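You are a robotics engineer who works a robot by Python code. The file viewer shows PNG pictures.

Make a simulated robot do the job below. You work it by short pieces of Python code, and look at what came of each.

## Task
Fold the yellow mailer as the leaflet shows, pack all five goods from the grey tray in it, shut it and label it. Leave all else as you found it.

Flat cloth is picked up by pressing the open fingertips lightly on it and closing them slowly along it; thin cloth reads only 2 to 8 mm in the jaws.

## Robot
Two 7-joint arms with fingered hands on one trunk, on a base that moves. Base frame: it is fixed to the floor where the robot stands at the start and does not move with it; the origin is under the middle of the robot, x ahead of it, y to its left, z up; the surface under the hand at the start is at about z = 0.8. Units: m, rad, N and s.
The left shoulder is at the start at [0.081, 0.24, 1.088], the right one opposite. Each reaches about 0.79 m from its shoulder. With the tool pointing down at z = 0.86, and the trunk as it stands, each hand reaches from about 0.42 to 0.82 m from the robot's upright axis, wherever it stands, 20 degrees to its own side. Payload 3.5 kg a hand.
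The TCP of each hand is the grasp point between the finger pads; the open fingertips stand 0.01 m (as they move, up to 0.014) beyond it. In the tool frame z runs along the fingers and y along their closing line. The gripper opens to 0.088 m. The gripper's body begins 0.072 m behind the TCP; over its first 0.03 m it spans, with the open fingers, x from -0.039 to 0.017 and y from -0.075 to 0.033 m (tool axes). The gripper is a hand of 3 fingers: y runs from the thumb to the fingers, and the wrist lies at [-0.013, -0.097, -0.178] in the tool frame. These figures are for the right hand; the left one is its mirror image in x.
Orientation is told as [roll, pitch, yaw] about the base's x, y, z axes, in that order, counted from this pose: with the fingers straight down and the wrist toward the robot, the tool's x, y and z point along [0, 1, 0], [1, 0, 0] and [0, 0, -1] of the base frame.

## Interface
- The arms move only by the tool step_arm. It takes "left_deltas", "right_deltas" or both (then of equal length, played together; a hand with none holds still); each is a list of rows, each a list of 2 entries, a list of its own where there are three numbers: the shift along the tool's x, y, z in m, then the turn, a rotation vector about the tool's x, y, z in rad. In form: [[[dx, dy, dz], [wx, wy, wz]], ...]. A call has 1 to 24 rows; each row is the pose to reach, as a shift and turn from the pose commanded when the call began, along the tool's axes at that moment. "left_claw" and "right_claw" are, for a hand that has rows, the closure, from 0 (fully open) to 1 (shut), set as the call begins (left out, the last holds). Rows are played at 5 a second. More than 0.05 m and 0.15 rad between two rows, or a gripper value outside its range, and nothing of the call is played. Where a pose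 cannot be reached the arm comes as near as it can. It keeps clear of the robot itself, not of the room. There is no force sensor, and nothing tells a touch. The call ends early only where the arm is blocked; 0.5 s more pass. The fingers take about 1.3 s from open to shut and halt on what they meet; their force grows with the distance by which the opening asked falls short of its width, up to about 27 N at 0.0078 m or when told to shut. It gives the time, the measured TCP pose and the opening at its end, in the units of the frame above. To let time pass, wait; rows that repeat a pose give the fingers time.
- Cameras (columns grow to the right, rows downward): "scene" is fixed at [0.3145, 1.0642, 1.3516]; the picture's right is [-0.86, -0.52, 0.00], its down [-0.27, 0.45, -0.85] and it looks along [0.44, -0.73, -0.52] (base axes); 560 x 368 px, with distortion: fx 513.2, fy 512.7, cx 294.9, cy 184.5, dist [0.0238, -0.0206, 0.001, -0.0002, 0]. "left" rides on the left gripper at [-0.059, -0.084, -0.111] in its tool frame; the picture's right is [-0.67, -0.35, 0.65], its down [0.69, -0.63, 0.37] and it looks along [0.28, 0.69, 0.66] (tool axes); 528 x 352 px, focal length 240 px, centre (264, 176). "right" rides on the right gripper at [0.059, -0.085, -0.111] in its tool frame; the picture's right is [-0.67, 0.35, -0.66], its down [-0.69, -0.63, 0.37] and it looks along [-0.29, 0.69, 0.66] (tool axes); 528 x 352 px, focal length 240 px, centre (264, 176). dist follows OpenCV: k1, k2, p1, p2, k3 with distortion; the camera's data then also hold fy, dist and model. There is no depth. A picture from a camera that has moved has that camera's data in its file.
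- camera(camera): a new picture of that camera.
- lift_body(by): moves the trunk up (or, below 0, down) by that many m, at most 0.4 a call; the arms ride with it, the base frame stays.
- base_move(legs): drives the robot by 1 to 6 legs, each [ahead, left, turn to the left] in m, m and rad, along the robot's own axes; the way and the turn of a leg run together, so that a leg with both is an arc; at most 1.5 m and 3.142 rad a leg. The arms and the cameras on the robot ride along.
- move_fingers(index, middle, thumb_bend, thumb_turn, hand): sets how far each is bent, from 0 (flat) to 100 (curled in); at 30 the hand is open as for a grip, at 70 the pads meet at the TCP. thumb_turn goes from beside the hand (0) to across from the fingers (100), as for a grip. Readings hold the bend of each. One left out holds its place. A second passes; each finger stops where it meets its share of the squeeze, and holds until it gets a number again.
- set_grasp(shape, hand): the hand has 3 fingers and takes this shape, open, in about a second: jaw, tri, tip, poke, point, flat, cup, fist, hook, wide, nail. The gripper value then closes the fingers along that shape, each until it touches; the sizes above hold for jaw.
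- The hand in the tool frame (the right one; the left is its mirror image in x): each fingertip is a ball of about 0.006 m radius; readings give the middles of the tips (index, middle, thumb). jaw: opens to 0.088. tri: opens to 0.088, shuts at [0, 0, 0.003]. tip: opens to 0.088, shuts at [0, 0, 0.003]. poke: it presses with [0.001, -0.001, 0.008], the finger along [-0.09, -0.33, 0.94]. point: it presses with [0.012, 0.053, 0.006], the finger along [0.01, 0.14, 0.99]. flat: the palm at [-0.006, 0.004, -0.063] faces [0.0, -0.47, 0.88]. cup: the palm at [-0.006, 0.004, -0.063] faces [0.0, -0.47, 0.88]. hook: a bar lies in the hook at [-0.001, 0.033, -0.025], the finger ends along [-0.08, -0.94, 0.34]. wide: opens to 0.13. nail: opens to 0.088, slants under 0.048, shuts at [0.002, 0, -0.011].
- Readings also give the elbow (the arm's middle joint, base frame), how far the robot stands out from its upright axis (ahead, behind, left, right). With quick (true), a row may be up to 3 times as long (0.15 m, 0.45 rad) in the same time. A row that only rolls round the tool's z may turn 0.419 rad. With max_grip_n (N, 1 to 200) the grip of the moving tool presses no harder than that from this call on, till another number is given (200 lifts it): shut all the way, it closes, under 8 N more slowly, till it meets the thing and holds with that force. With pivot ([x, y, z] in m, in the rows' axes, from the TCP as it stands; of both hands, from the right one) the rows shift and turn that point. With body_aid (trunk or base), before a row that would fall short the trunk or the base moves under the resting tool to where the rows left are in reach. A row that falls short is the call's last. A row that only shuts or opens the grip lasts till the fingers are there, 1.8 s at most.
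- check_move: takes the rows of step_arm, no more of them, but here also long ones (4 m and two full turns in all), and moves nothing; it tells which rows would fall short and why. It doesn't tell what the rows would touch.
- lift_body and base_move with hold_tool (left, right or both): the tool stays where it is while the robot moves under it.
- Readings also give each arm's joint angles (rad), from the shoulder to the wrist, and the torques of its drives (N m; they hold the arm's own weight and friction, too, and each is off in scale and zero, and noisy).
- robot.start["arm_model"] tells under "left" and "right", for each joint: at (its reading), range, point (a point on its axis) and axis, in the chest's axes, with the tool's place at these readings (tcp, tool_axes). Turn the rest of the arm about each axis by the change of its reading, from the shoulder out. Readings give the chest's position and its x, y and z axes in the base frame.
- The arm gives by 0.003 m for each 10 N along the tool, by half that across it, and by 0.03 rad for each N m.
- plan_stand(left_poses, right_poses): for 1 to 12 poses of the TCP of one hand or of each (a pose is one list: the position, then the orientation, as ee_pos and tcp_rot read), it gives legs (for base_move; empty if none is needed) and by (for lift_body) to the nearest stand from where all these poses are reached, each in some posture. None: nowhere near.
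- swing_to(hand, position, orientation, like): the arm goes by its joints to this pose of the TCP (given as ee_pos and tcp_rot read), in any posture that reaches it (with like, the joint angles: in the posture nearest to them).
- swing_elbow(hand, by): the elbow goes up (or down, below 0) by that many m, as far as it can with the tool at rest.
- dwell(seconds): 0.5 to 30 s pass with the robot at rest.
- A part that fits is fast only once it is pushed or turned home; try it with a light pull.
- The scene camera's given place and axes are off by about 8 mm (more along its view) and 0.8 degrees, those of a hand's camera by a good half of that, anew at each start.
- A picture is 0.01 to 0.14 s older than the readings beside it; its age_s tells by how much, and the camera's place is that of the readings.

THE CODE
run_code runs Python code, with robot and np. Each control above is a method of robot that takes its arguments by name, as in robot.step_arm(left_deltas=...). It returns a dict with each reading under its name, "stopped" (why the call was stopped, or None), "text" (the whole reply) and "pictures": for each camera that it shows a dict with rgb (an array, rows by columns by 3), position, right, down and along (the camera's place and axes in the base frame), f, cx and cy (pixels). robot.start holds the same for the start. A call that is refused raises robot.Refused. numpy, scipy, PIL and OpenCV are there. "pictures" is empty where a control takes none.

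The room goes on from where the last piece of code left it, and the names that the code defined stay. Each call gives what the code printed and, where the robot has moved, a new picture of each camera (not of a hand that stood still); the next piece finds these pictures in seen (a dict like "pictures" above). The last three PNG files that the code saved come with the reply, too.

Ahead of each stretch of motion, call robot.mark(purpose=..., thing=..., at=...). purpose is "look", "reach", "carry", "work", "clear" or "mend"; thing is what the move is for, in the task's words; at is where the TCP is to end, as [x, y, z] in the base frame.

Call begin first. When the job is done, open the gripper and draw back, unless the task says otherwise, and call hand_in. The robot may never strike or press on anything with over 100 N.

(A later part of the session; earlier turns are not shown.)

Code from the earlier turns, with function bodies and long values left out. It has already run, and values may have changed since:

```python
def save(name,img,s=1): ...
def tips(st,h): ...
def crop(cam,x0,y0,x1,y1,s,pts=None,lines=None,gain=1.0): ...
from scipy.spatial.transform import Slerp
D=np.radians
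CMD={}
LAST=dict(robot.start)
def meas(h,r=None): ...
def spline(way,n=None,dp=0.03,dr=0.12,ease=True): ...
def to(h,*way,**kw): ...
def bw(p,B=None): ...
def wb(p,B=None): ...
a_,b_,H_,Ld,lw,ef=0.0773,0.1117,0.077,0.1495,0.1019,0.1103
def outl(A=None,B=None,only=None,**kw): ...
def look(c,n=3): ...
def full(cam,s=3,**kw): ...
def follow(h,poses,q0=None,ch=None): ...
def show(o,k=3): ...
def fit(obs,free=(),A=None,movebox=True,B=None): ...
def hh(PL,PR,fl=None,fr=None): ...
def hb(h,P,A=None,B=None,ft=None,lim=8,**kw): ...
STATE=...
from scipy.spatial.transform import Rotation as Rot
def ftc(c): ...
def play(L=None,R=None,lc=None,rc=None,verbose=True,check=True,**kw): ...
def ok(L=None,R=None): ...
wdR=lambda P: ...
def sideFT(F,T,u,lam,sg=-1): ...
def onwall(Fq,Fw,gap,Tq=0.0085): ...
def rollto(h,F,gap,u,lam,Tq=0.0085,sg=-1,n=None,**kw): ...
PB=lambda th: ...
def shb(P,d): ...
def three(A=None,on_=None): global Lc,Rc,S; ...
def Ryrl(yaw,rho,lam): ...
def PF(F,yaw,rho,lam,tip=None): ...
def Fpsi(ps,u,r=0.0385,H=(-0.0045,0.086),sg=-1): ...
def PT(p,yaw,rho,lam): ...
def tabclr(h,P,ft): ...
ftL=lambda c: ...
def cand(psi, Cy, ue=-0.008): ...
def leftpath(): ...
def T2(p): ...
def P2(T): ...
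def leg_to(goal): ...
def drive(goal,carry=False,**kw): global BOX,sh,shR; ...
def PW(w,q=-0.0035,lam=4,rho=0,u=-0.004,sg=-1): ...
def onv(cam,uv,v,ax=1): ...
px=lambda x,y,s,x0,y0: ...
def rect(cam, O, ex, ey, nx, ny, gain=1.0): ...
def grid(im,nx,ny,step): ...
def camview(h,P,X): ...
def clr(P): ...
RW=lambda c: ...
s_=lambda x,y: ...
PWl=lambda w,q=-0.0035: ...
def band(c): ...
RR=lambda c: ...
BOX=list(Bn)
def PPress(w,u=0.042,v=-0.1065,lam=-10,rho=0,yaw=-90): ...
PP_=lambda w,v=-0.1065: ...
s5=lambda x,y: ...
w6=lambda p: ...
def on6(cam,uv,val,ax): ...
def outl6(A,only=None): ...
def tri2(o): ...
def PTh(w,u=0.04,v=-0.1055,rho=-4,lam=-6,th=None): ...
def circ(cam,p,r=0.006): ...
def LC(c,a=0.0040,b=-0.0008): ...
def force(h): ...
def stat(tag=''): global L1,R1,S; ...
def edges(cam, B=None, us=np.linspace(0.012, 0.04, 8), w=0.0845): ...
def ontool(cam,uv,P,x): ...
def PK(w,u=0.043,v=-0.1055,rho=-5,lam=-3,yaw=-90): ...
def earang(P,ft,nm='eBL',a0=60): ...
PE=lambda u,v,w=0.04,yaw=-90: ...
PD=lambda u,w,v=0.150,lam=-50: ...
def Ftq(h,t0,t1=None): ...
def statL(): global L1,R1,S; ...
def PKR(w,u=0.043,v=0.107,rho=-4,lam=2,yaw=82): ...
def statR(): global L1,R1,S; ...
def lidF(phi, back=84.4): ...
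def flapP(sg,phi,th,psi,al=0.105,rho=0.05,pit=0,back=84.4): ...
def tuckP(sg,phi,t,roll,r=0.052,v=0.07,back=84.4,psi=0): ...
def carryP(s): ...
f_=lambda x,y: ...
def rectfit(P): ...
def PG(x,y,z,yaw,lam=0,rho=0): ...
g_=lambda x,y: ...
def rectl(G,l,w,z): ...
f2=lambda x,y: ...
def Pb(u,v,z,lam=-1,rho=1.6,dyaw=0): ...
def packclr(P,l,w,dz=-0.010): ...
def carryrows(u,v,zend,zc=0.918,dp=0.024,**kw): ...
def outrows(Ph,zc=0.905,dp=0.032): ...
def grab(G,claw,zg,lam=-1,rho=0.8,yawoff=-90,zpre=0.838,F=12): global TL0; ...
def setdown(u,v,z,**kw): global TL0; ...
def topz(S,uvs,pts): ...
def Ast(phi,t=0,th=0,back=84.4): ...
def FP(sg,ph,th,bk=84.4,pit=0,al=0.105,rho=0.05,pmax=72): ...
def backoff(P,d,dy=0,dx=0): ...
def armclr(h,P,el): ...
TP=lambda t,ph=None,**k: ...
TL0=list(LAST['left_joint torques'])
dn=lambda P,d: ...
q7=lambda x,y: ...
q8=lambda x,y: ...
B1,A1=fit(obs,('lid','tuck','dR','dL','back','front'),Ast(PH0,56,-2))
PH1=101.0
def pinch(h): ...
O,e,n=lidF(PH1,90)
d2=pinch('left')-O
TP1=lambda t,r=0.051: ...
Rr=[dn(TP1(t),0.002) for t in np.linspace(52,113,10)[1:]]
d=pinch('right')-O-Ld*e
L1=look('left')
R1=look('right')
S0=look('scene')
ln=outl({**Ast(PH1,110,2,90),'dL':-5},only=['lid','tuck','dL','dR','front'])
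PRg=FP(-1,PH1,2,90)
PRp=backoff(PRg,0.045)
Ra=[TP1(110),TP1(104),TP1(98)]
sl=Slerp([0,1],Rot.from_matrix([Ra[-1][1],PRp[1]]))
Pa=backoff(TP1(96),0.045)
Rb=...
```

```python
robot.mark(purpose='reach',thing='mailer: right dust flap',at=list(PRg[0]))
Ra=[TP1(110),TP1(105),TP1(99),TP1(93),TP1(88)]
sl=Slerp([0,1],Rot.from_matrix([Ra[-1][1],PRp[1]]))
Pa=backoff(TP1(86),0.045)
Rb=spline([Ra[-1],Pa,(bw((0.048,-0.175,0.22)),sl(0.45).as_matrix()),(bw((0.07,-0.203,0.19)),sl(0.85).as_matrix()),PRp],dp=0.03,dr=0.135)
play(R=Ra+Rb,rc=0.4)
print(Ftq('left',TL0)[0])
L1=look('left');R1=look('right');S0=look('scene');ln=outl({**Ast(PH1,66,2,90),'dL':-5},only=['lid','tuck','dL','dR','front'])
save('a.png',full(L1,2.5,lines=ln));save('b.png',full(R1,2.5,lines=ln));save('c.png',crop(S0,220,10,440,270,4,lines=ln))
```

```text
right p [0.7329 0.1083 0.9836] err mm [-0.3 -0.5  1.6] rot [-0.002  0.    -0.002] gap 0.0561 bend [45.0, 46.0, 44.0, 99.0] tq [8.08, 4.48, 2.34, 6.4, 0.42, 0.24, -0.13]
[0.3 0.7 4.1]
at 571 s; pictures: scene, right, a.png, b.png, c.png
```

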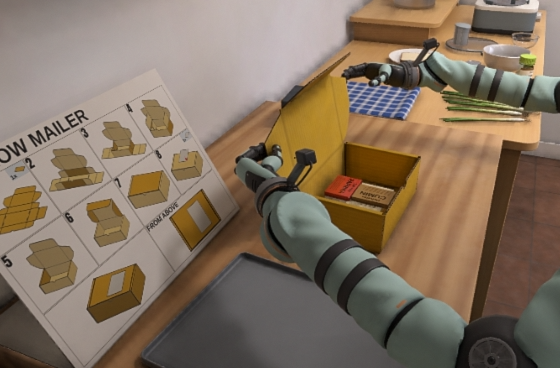

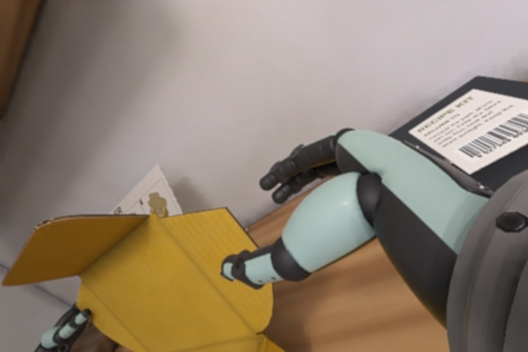

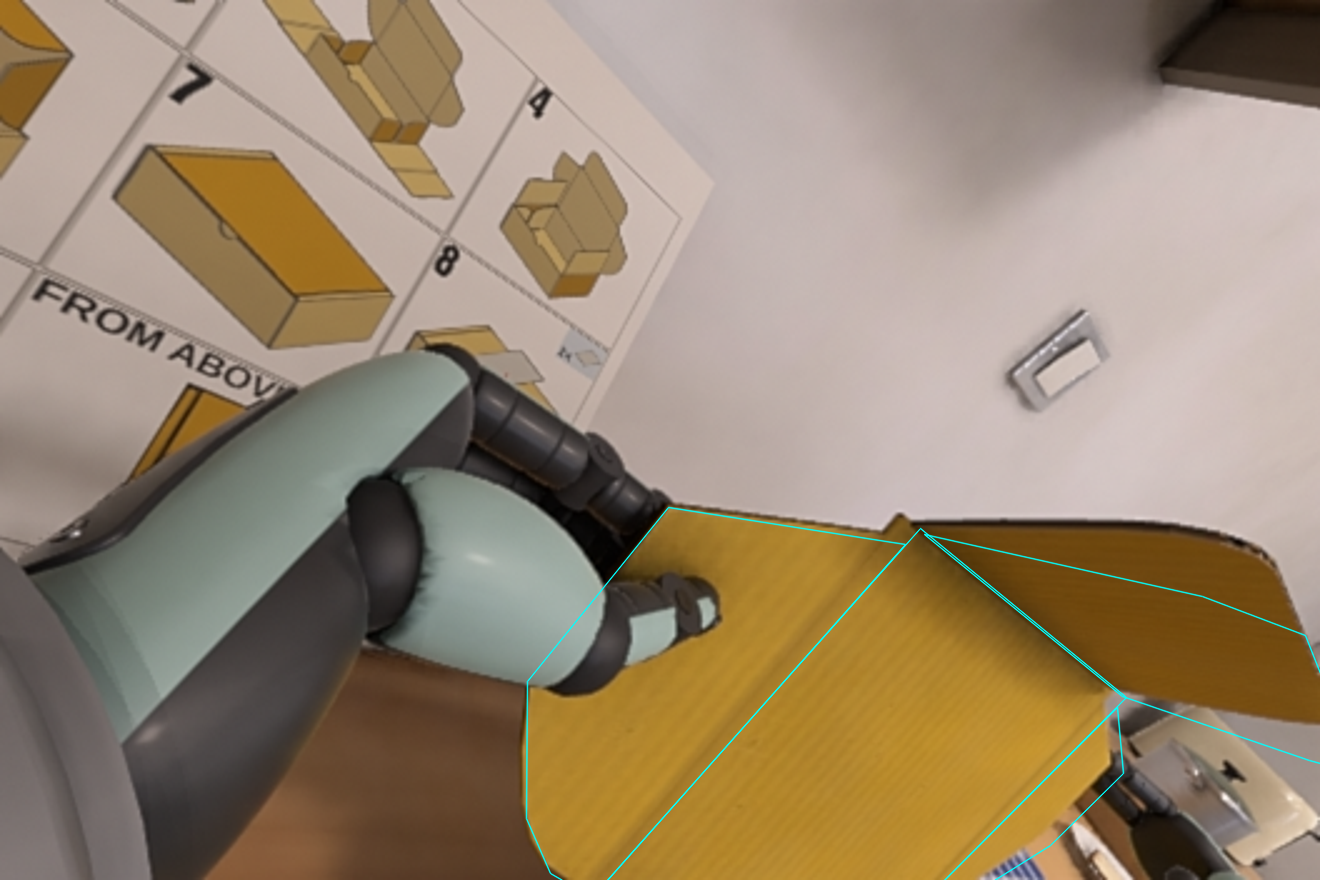

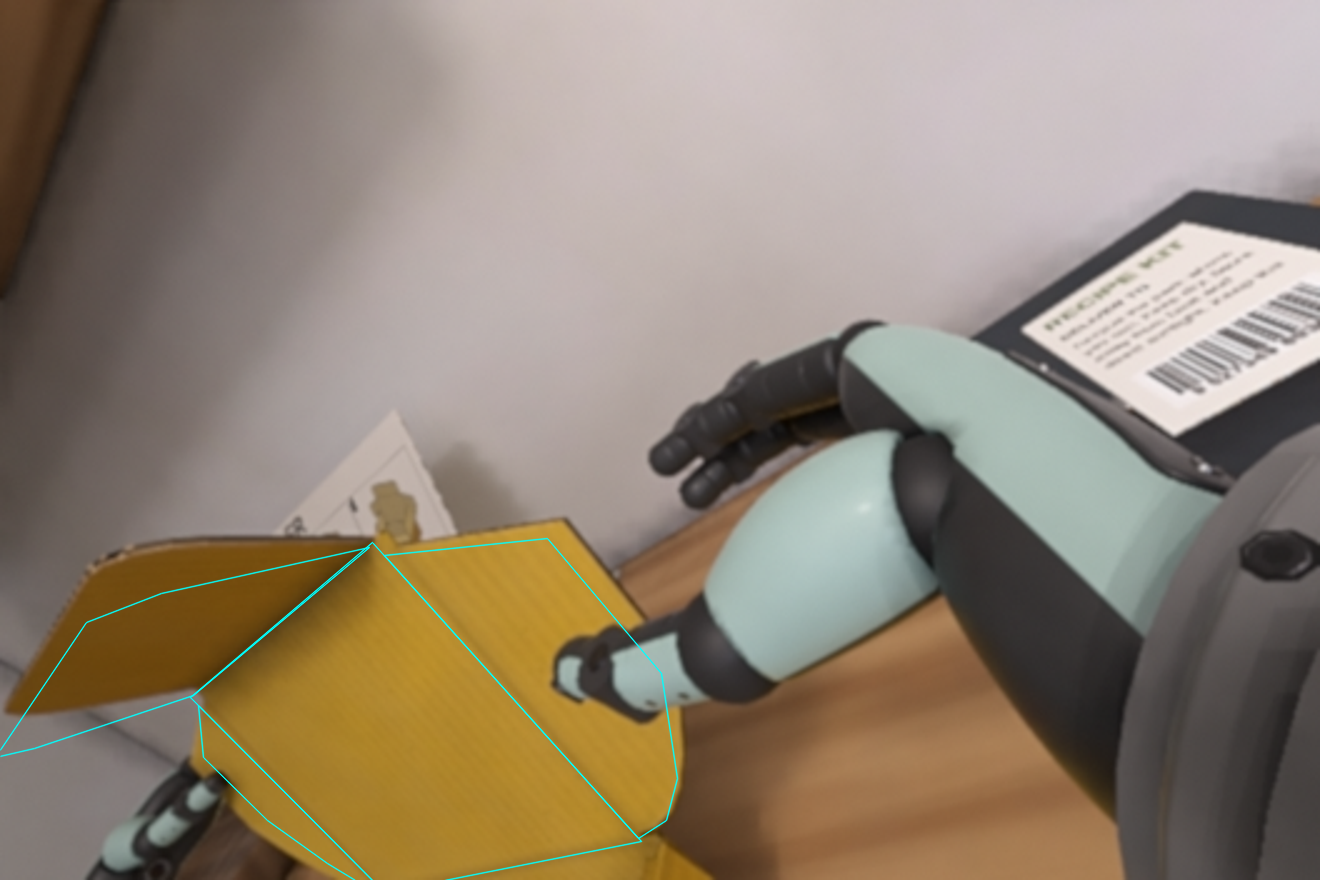

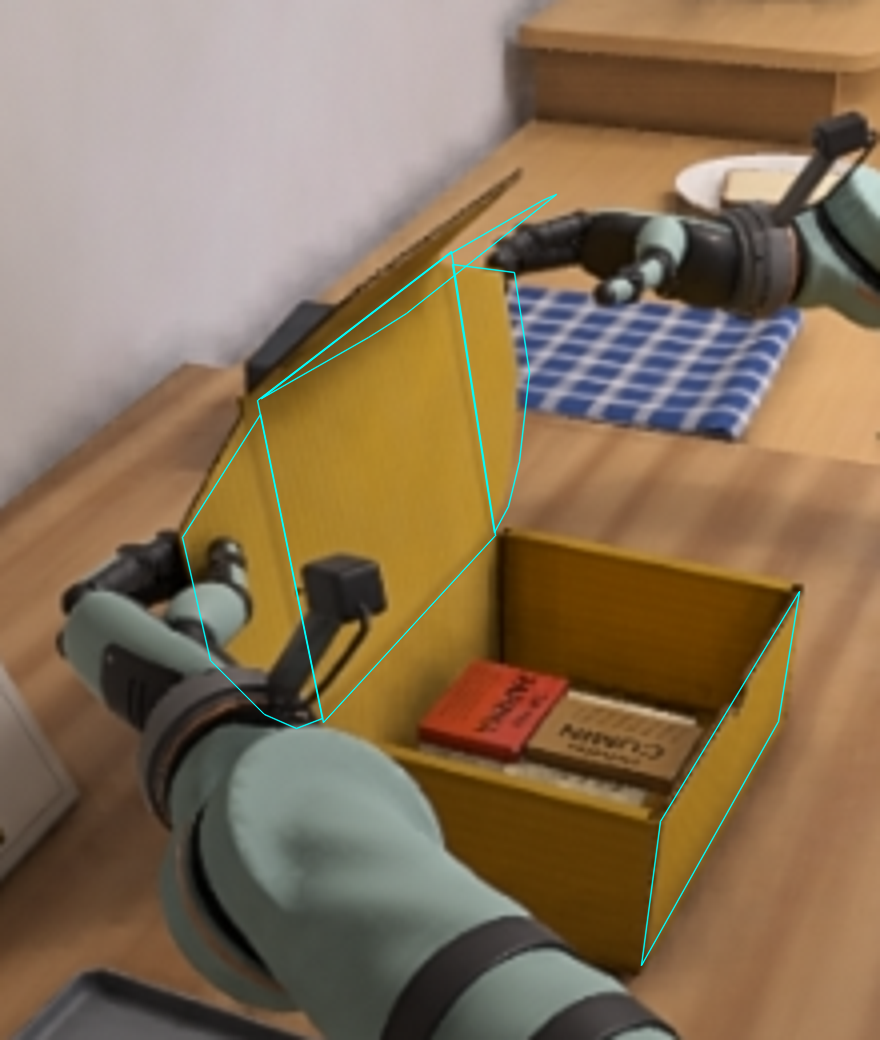

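```python
q4=lambda x,y:px(x,y,4,220,10)
obs=[(S0,('front',3),q4(658,820)),(S0,('front',2),q4(802,590)),(S0,('front',0),q4(640,970)),(S0,('pR',0),q4(508,528)),(S0,('lid',3),q4(238,398)),(S0,('tuck',3),q4(520,172)),(S0,('dL',4),q4(181,532)),(L1,('dL',4),g_(668,505)),(L1,('lid',3),g_(900,515)),(L1,('dL',5),g_(884,531)),(R1,('lid',2),g_(380,532)),(R1,('dR',4),g_(567,519)),(R1,('lid',1),g_(650,838)),(R1,('lid',3),g_(196,688))]
B1,A1=fit(obs,('lid','tuck','dR','dL','back'),{**Ast(PH1,56,0,90)})
print(180-A1['back']-A1['lid'])
```

```text
box [0.6319 0.3014] 4.3 {'lid': np.float64(-10.6), 'tuck': np.float64(55.6), 'dR': np.float64(-4.3), 'dL': np.float64(0.6), 'back': np.float64(88.0)} res [ 0.4  0.7 -0.4  0.7  0.1 -0.6  0.  -0.2  1.2  0.6  1.1 -1.   0.2  1.3 -0.  -0.1  1.  -0.8  1.8 -0.6  1.6  0.6 -0.6 -0.6 -3.4 -0.6  2.3 -0.4]
102.5530865733302
at 571 s; pictures: none, as the robot has not moved
```

```python
BOX[:]=B1;STATE.update(A1);PH1=102.5
PRg=FP(-1,PH1,-4,88)
cR=CMD['right'][0]-meas('right')[0]
PRg=(PRg[0]+cR*0.7,PRg[1])
play(R=to('right',PRg,n=4),verbose=False);TR0=list(LAST['right_joint torques'])
play(R=[PRg]*4,rc=1.0,max_grip_n=14)
O,e,n=lidF(PH1,88)
for h in ('left','right'):
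    d=pinch(h)-O;print(h,'al',round(d@e,4),'n',round(d@n,4),'rho',round(np.hypot(abs(d[1])-lw,d@n),4))
print(Ftq('left',TL0)[0],Ftq('right',TR0)[0])
R1=look('right');S0=look('scene');ln=outl(STATE,only=['lid','tuck','dL','dR','front'])
save('b.png',full(R1,2.5,lines=ln));save('c.png',crop(S0,220,10,440,270,4,lines=ln))
```

```text
right p [0.7482 0.1557 0.9801] err mm [-0.3  0.4  0.9] rot [0.002 0.007 0.003] gap 0.0001 bend [70.0, 72.0, 67.0, 100.0] tq [7.87, 4.17, 1.85, 5.22, 0.18, 0.16, -0.2]
left al 0.1018 n 0.0006 rho 0.0505
right al 0.1029 n 0.0008 rho 0.0493
[-0.7  0.5  3.3] [-2.   1.   2.2]
at 576 s; pictures: scene, right, b.png, c.png
```

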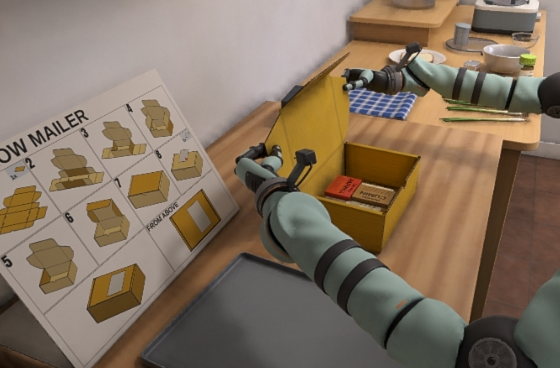

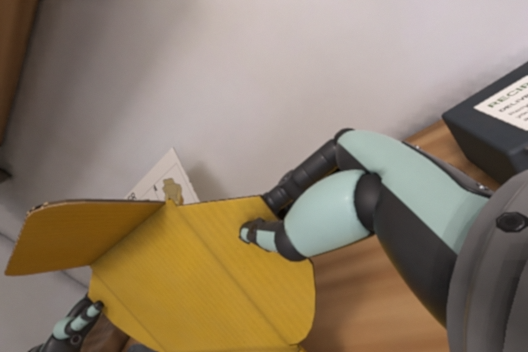

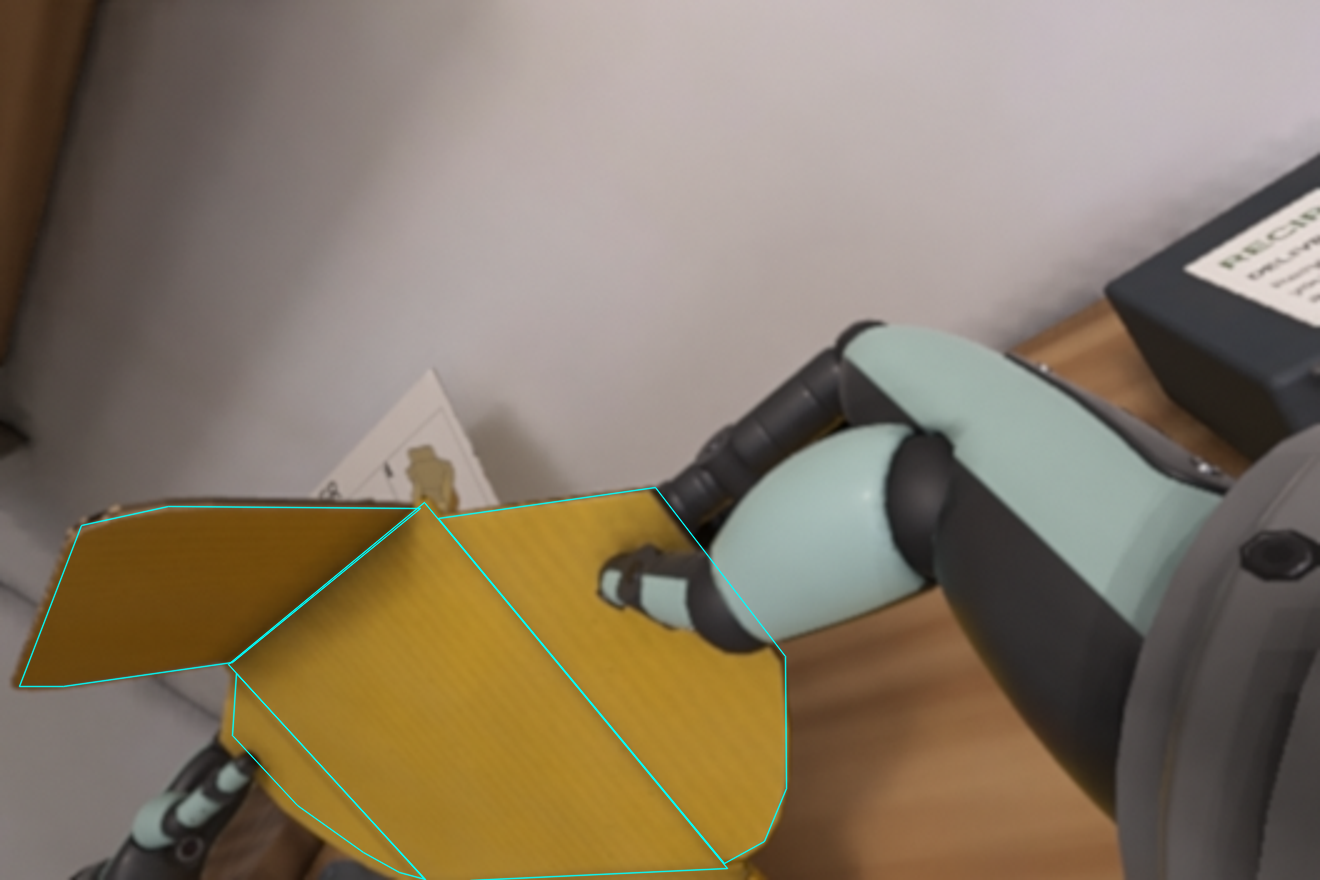

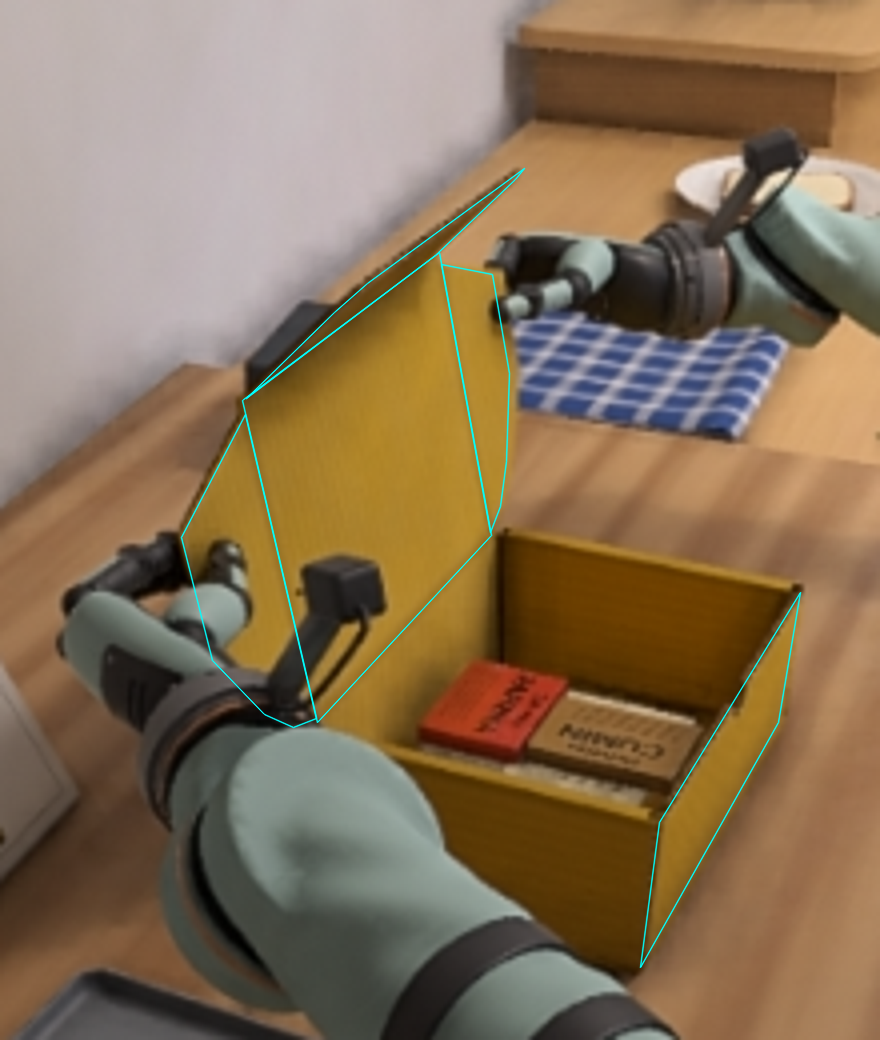

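```python
def F2(sg,ph,th,bk=89,al=0.1022,pit=None,rho=0.05): return FP(sg,ph,th,bk,pit=10*min(1,max(0,th)/90) if pit is None else pit,al=al,rho=rho)
robot.mark(purpose='work',thing='mailer: fold both dust flaps',at=list(F2(1,PH1,96)[0]))
print(np.round(F2(1,PH1,0,88)[0]-CMD['left'][0],4),np.round(F2(-1,PH1,0,88)[0]-CMD['right'][0],4))
th_=np.linspace(0,54,8)[1:]
play([F2(1,PH1,t) for t in th_],[F2(-1,PH1,t) for t in th_])
L1=look('left');R1=look('right');S0=look('scene');ln=outl(Ast(PH1,56,54,89),only=['lid','tuck','dL','dR','front'])
save('a.png',full(L1,2.5,lines=ln));save('b.png',full(R1,2.5,lines=ln));save('c.png',crop(S0,220,10,440,270,4,lines=ln))
```

```text
[-0.0016  0.0006 -0.0012] [-0.0044 -0.0007 -0.0009]
  left p [0.6802 0.4408 0.9855] err mm [-0.1  2.  -1.8] rot [-0.    -0.003 -0.003] gap 0.0 bend [71.0, 72.0, 67.0, 100.0] tq [10.2, 3.4, 4.87, 2.65, -0.14, -0.79, -0.04]
  right p [0.6985 0.1708 0.9882] err mm [-1.8 -2.   0.9] rot [ 0.002  0.002 -0.   ] gap 0.0001 bend [70.0, 71.0, 68.0, 100.0] tq [5.72, -1.17, -2.17, 6.66, 0.47, 0.38, -0.18]
at 578 s; pictures: scene, right, left, a.png, b.png, c.png
```

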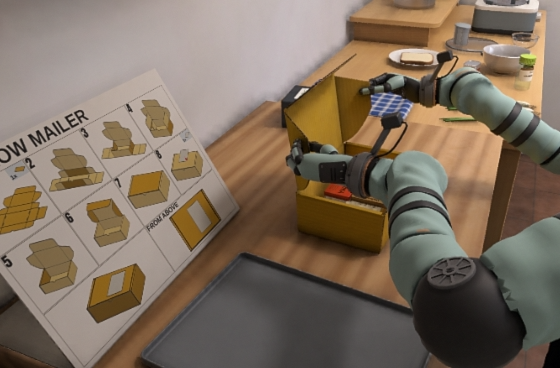

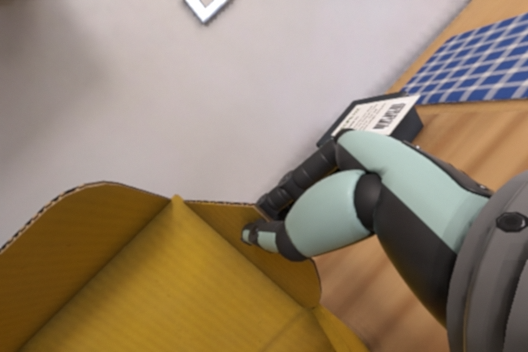

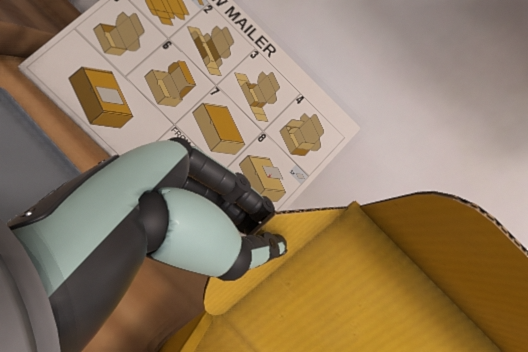

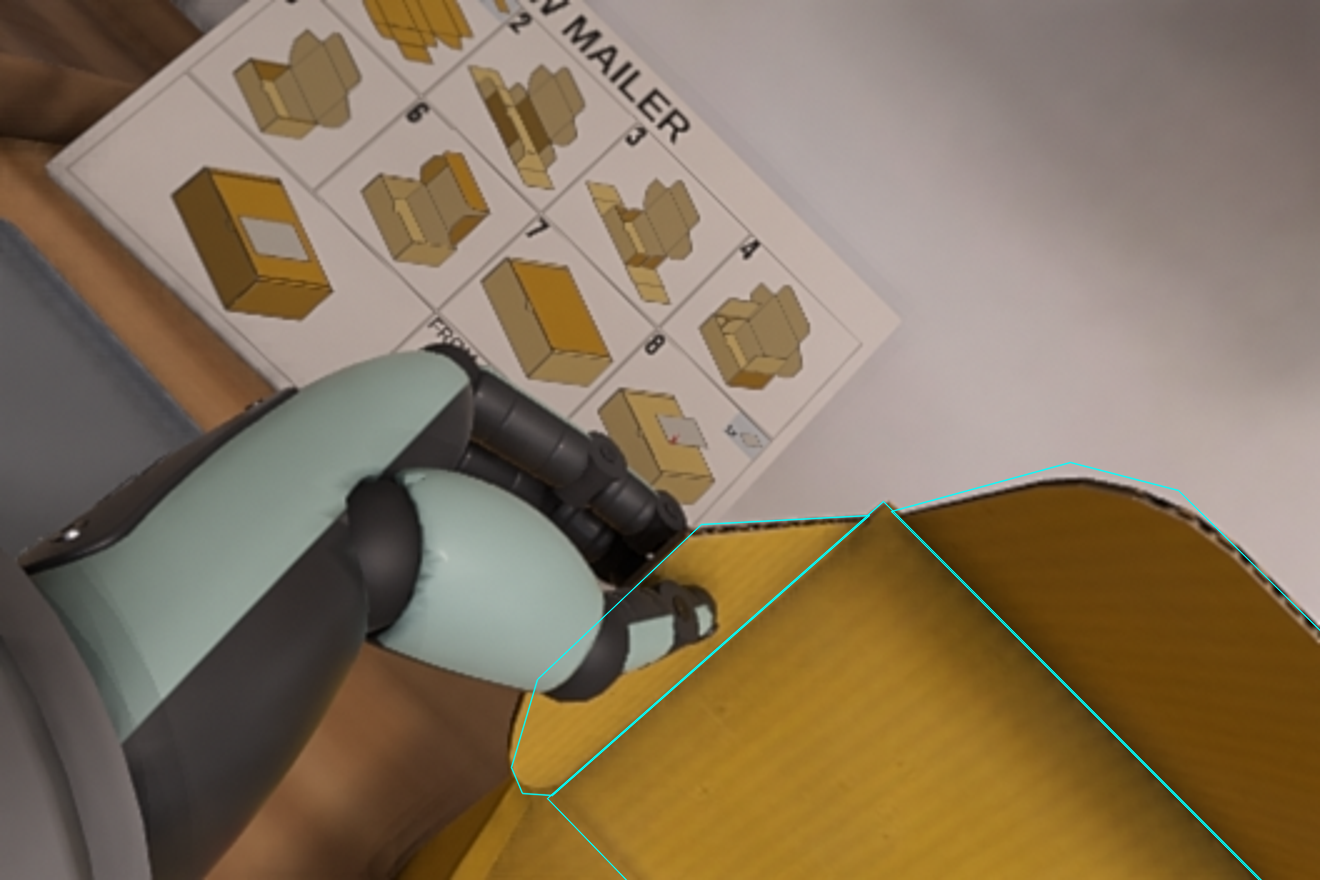

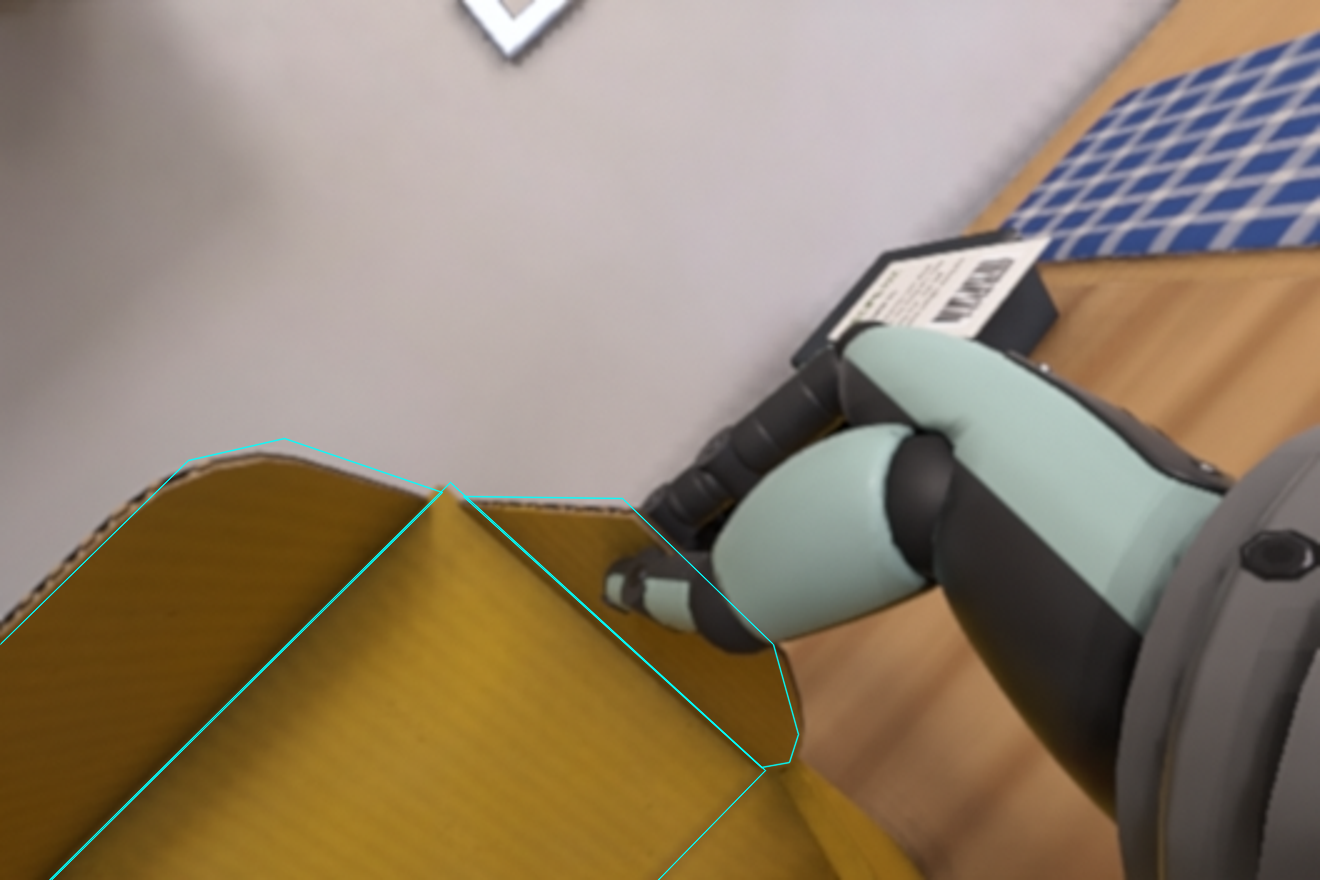

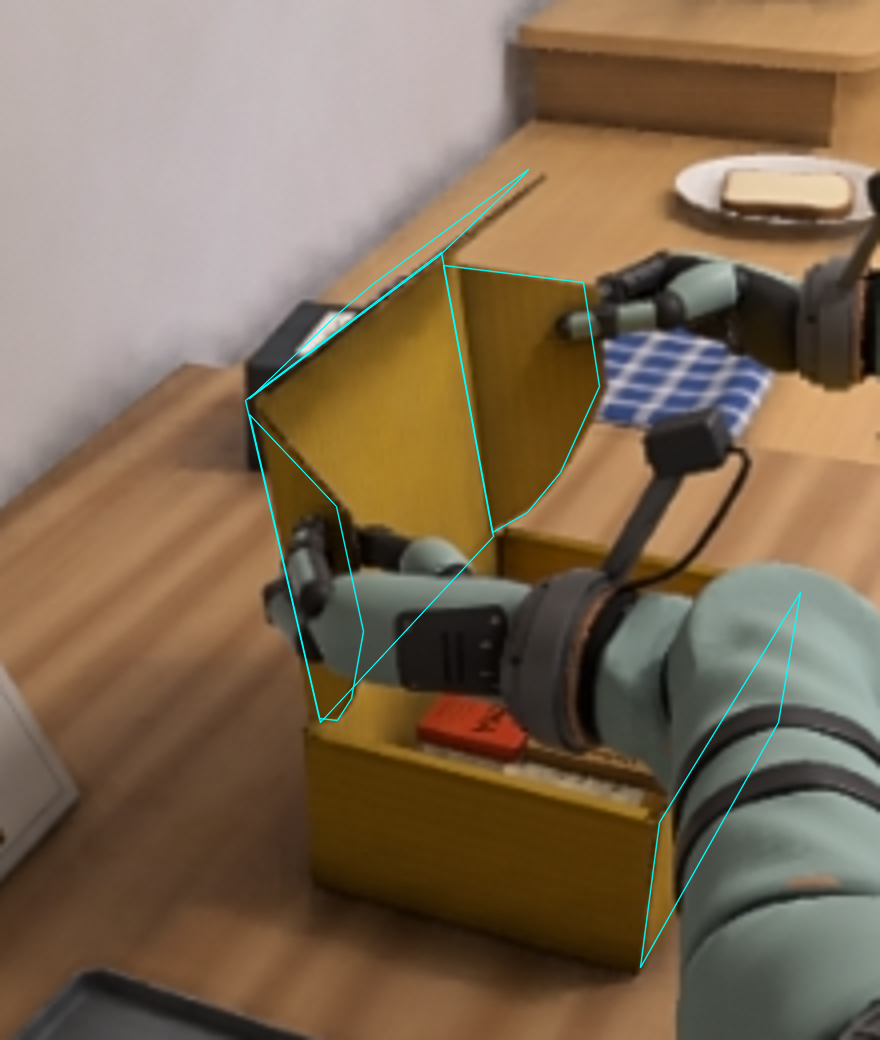

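```python
sq=[(PH1,t,89) for t in np.linspace(54,90,6)[1:]]+[(101,95,89.5),(97,97,90),(91,97,90),(84,96,90),(78,96,90)]
Lr=[F2(1,*s) for s in sq];Rr=[F2(-1,*s) for s in sq]
print([hh(a,b)[0] for a,b in zip(Lr,Rr)])
play(Lr,Rr)
print(LAST['left_elbow'],LAST['right_elbow'],LAST['left_joint angles'],LAST['right_joint angles'])
L1=look('left');R1=look('right');S0=look('scene');ln=outl(Ast(78,56,94,90),only=['lid','tuck','dL','dR','pL','pR'])
save('a.png',full(L1,2.5,lines=ln,gain=1.3));save('b.png',full(R1,2.5,lines=ln,gain=1.3));save('c.png',crop(S0,220,10,440,270,4,lines=ln))
```

```text
[223, 193, 154, 116, 76, 44, 39, 39, 41, 41]
  left p [0.6303 0.4003 0.97  ] err mm [1.8 1.3 1.3] rot [ 0.003 -0.004  0.005] gap 0.0006 bend [70.0, 70.0, 67.0, 100.0] tq [10.11, -1.98, 4.14, 3.41, 0.36, -0.64, -0.09]
  right p [0.642  0.2015 0.9724] err mm [-1.2 -2.9  3.7] rot [ 0.001 -0.007 -0.01 ] gap 0.0001 bend [70.0, 71.0, 67.0, 100.0] tq [3.67, -3.57, -3.59, 4.77, 1.12, 0.72, -0.27]
[0.3868, 0.632, 1.009] [0.2198, 0.0884, 0.8665] [1.042, 0.552, -1.251, 1.902, 1.791, 2.475, -0.963] [0.367, -0.017, -0.422, 1.92, -0.548, -1.26, 2.672]
at 581 s; pictures: scene, right, left, a.png, b.png, c.png
```

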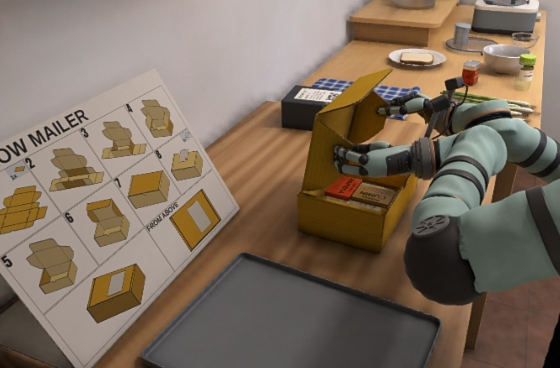

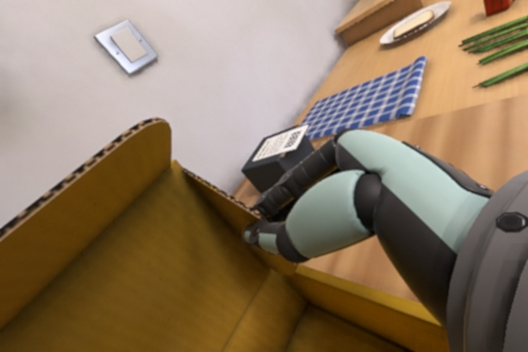

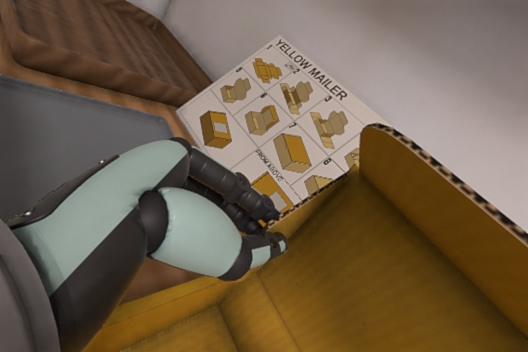

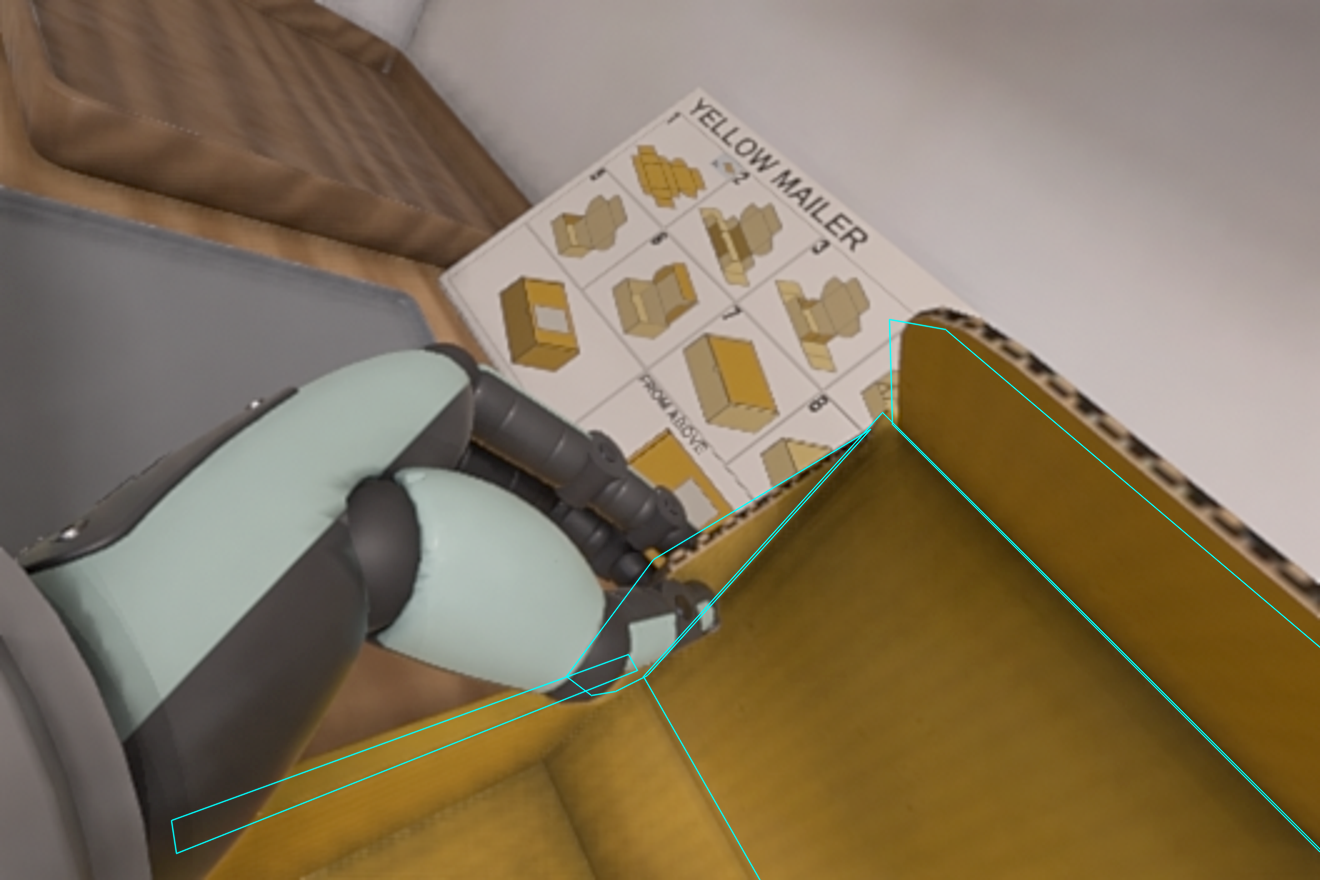

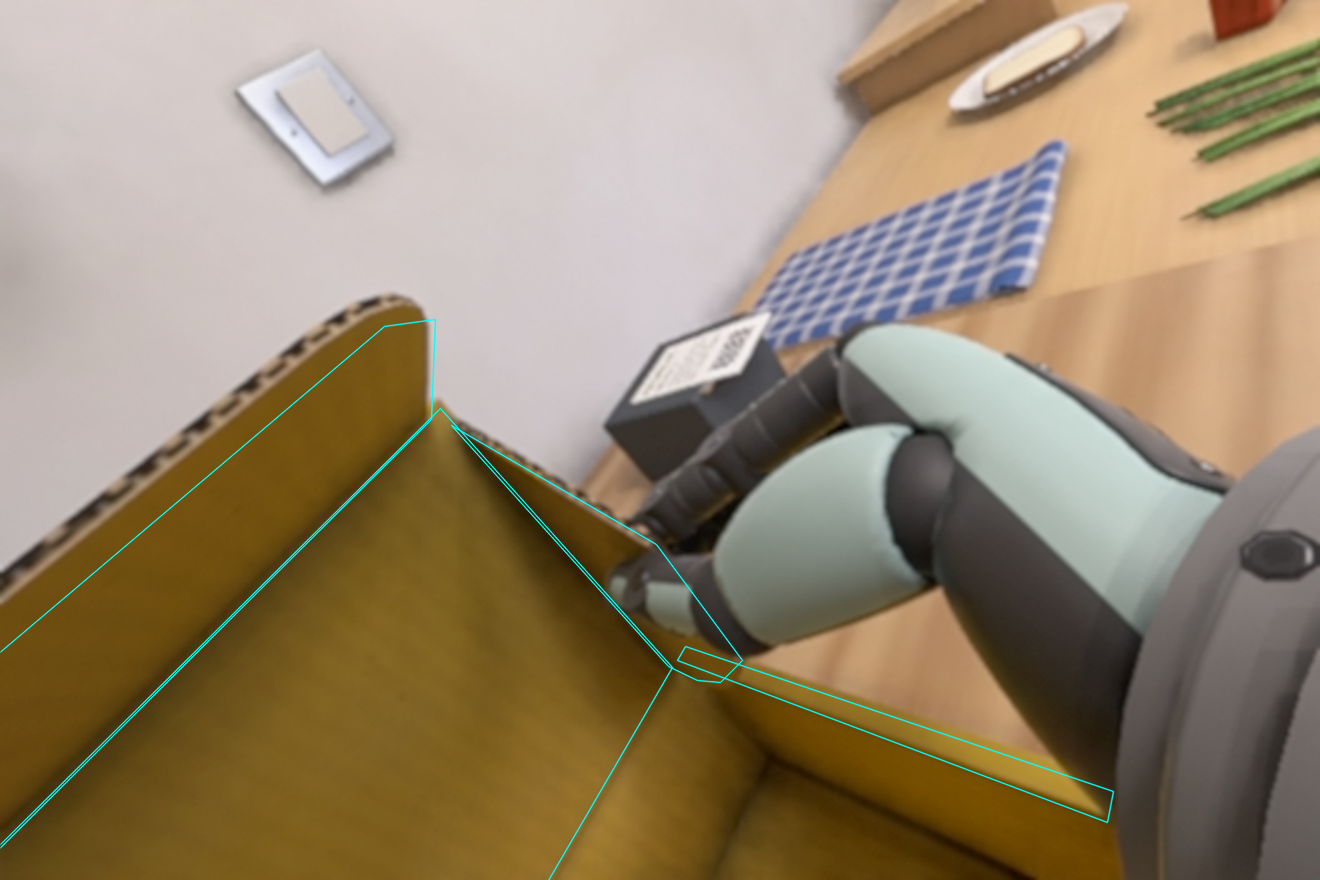

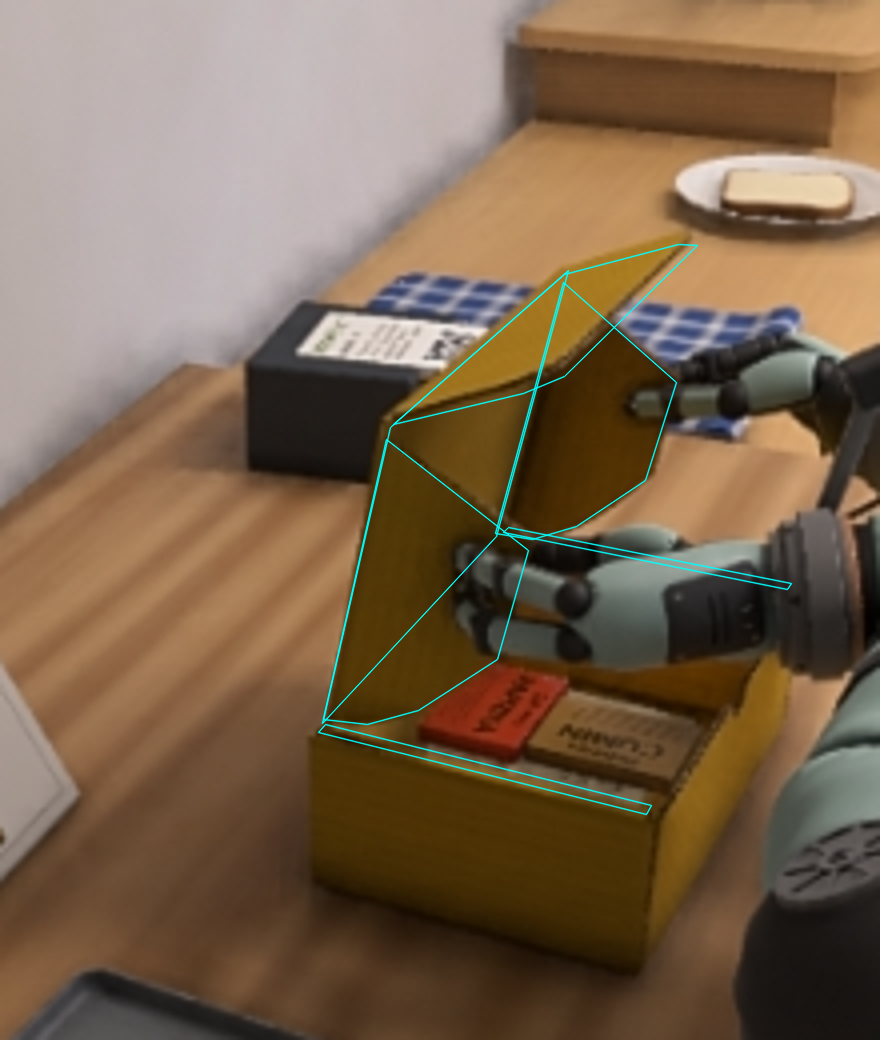

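```python
O,e,n=lidF(79,90)
for h in ('left','right'):
    d=pinch(h)-O;print(h,'R',round(np.hypot(d[0],d[2]),4),'ang',round(np.degrees(np.arctan2(d[2],-d[0])),1),'v',round(d[1],4))
print('nominal',np.hypot(0.1022,0.05*np.sin(D(96))),78-np.degrees(np.arctan2(0.05*np.sin(D(96)),0.1022)))
sq=[(p,95,90,0.103) for p in np.linspace(78,39,9)[1:]]
Lr=[F2(1,*s) for s in sq];Rr=[F2(-1,*s) for s in sq]
print(ok(Lr+[backoff(Lr[-1],0.05)],Rr+[backoff(Rr[-1],0.05)]))
show(follow('left',Lr),2);show(follow('right',Rr),2)
for s,a,b in list(zip(sq,Lr,Rr))[-3:]: print(s[0],{k:v for k,v in hb('right',b,Ast(s[0],56,94,90),lim=14).items() if not k.startswith('dR')},{k:v for k,v in hb('left',a,Ast(s[0],56,94,90),lim=14).items() if not k.startswith('dL')})
print('open',hb('right',Rr[-1],Ast(39,56,88,90),ft=ftc(0.7),lim=10))
```

```text
left R 0.1138 ang 52.5 v 0.0954
right R 0.1161 ang 51.3 v -0.0967
nominal 0.11365528804643124 52.05445154391921
OK
   0 [ 0.78  0.43 -1.    1.9   1.72  2.2  -1.02] e0.000 m0.61 [0.34 0.62 0.94]
   2 [ 0.55  0.27 -0.82  1.9   1.64  1.93 -1.04] e0.000 m0.61 [0.28 0.59 0.89]
   4 [ 0.44  0.2  -0.77  1.89  1.61  1.8  -1.  ] e0.000 m0.61 [0.25 0.58 0.88]
   6 [ 0.38  0.18 -0.77  1.87  1.58  1.73 -0.95] e0.000 m0.58 [0.23 0.57 0.87]
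   7 [ 0.37  0.17 -0.77  1.85  1.57  1.7  -0.91] e0.000 m0.58 [0.22 0.57 0.87]
   0 [ 0.28 -0.15 -0.33  1.91 -0.64 -1.08  2.51] e0.000 m0.25 [0.19 0.12 0.87]
   2 [ 0.21 -0.17 -0.34  1.93 -0.7  -1.01  2.5 ] e0.000 m0.23 [0.17 0.13 0.86]
   4 [ 0.15 -0.18 -0.35  1.92 -0.76 -0.95  2.52] e0.000 m0.22 [0.16 0.13 0.86]
   6 [ 0.1  -0.19 -0.35  1.9  -0.83 -0.89  2.55] e0.000 m0.21 [0.14 0.13 0.86]
   7 [ 0.08 -0.2  -0.35  1.88 -0.87 -0.85  2.57] e0.000 m0.20 [0.14 0.14 0.86]
48.75 {} {}
43.875 {} {}
39.0 {'eFR:mid2': 11, 'eFR:mid3': 12, 'sR:mid2': 6, 'sR:mid3': 7, 'pR:mid2': 6, 'pR:mid3': 7, 'iR:mid2': 8, 'iR:mid3': 7} {'eFL:mid2': 11, 'eFL:mid3': 11, 'sL:mid2': 5, 'sL:mid3': 6, 'pL:mid2': 6, 'pL:mid3': 7, 'iL:mid2': 7, 'iL:mid3': 6}
open {'sR:mid3': 7, 'pR:mid3': 7, 'iR:mid3': 9, 'dR:ix3': 5, 'dR:mid3': 4}
at 581 s; pictures: scene
```

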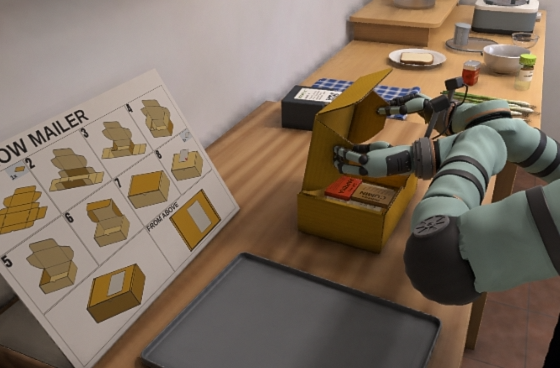

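```python
phs=np.linspace(78,39.5,9)[1:]
Lr=[F2(1,p,95,90,0.1025) for p in phs];Rr=[F2(-1,p,96,90,0.1035) for p in phs]
robot.mark(purpose='work',thing='mailer: lower the lid with the dust flaps inside',at=list(Lr[-1][0]))
play(Lr,Rr)
print(LAST['left_elbow'],LAST['right_elbow'],LAST['left_joint angles'],LAST['right_joint angles'])
for h in ('left','right'):
    d=pinch(h)-O;print(h,'R',round(np.hypot(d[0],d[2]),4),'ang',round(np.degrees(np.arctan2(d[2],-d[0])),1),'v',round(d[1],4))
L1=look('left');R1=look('right');S0=look('scene');ln=outl(Ast(40,54,94,90),only=['lid','tuck','dL','dR','pL','pR'])
save('a.png',full(L1,2.5,gain=1.5));save('b.png',full(R1,2.5,gain=1.5));save('c.png',crop(S0,270,70,470,270,5,lines=ln))
```

```text
left p [0.5892 0.3972 0.9073] err mm [1.5 0.3 1.4] rot [ 0.002 -0.003  0.007] gap 0.0001 bend [71.0, 71.0, 67.0, 100.0] tq [7.56, 0.22, 3.08, 2.96, 0.78, -0.15, -0.11]
  right p [0.6011 0.1991 0.9078] err mm [-0.6 -2.2  1.2] rot [ 0.003 -0.009 -0.009] gap 0.0001 bend [68.0, 71.0, 67.0, 100.0] tq [3.17, -3.81, -3.05, 6.99, 0.27, 0.93, -0.24]
[0.3533, 0.6261, 0.9612] [0.1679, 0.0691, 0.8578] [0.878, 0.501, -1.314, 1.878, 1.625, 2.47, -0.908] [0.185, 0.037, -0.52, 1.913, -0.728, -1.166, 2.841]
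left R 0.1141 ang 14.1 v 0.0952
right R 0.1169 ang 14.3 v -0.0959
at 583 s; pictures: scene, right, left, a.png, b.png, c.png
```

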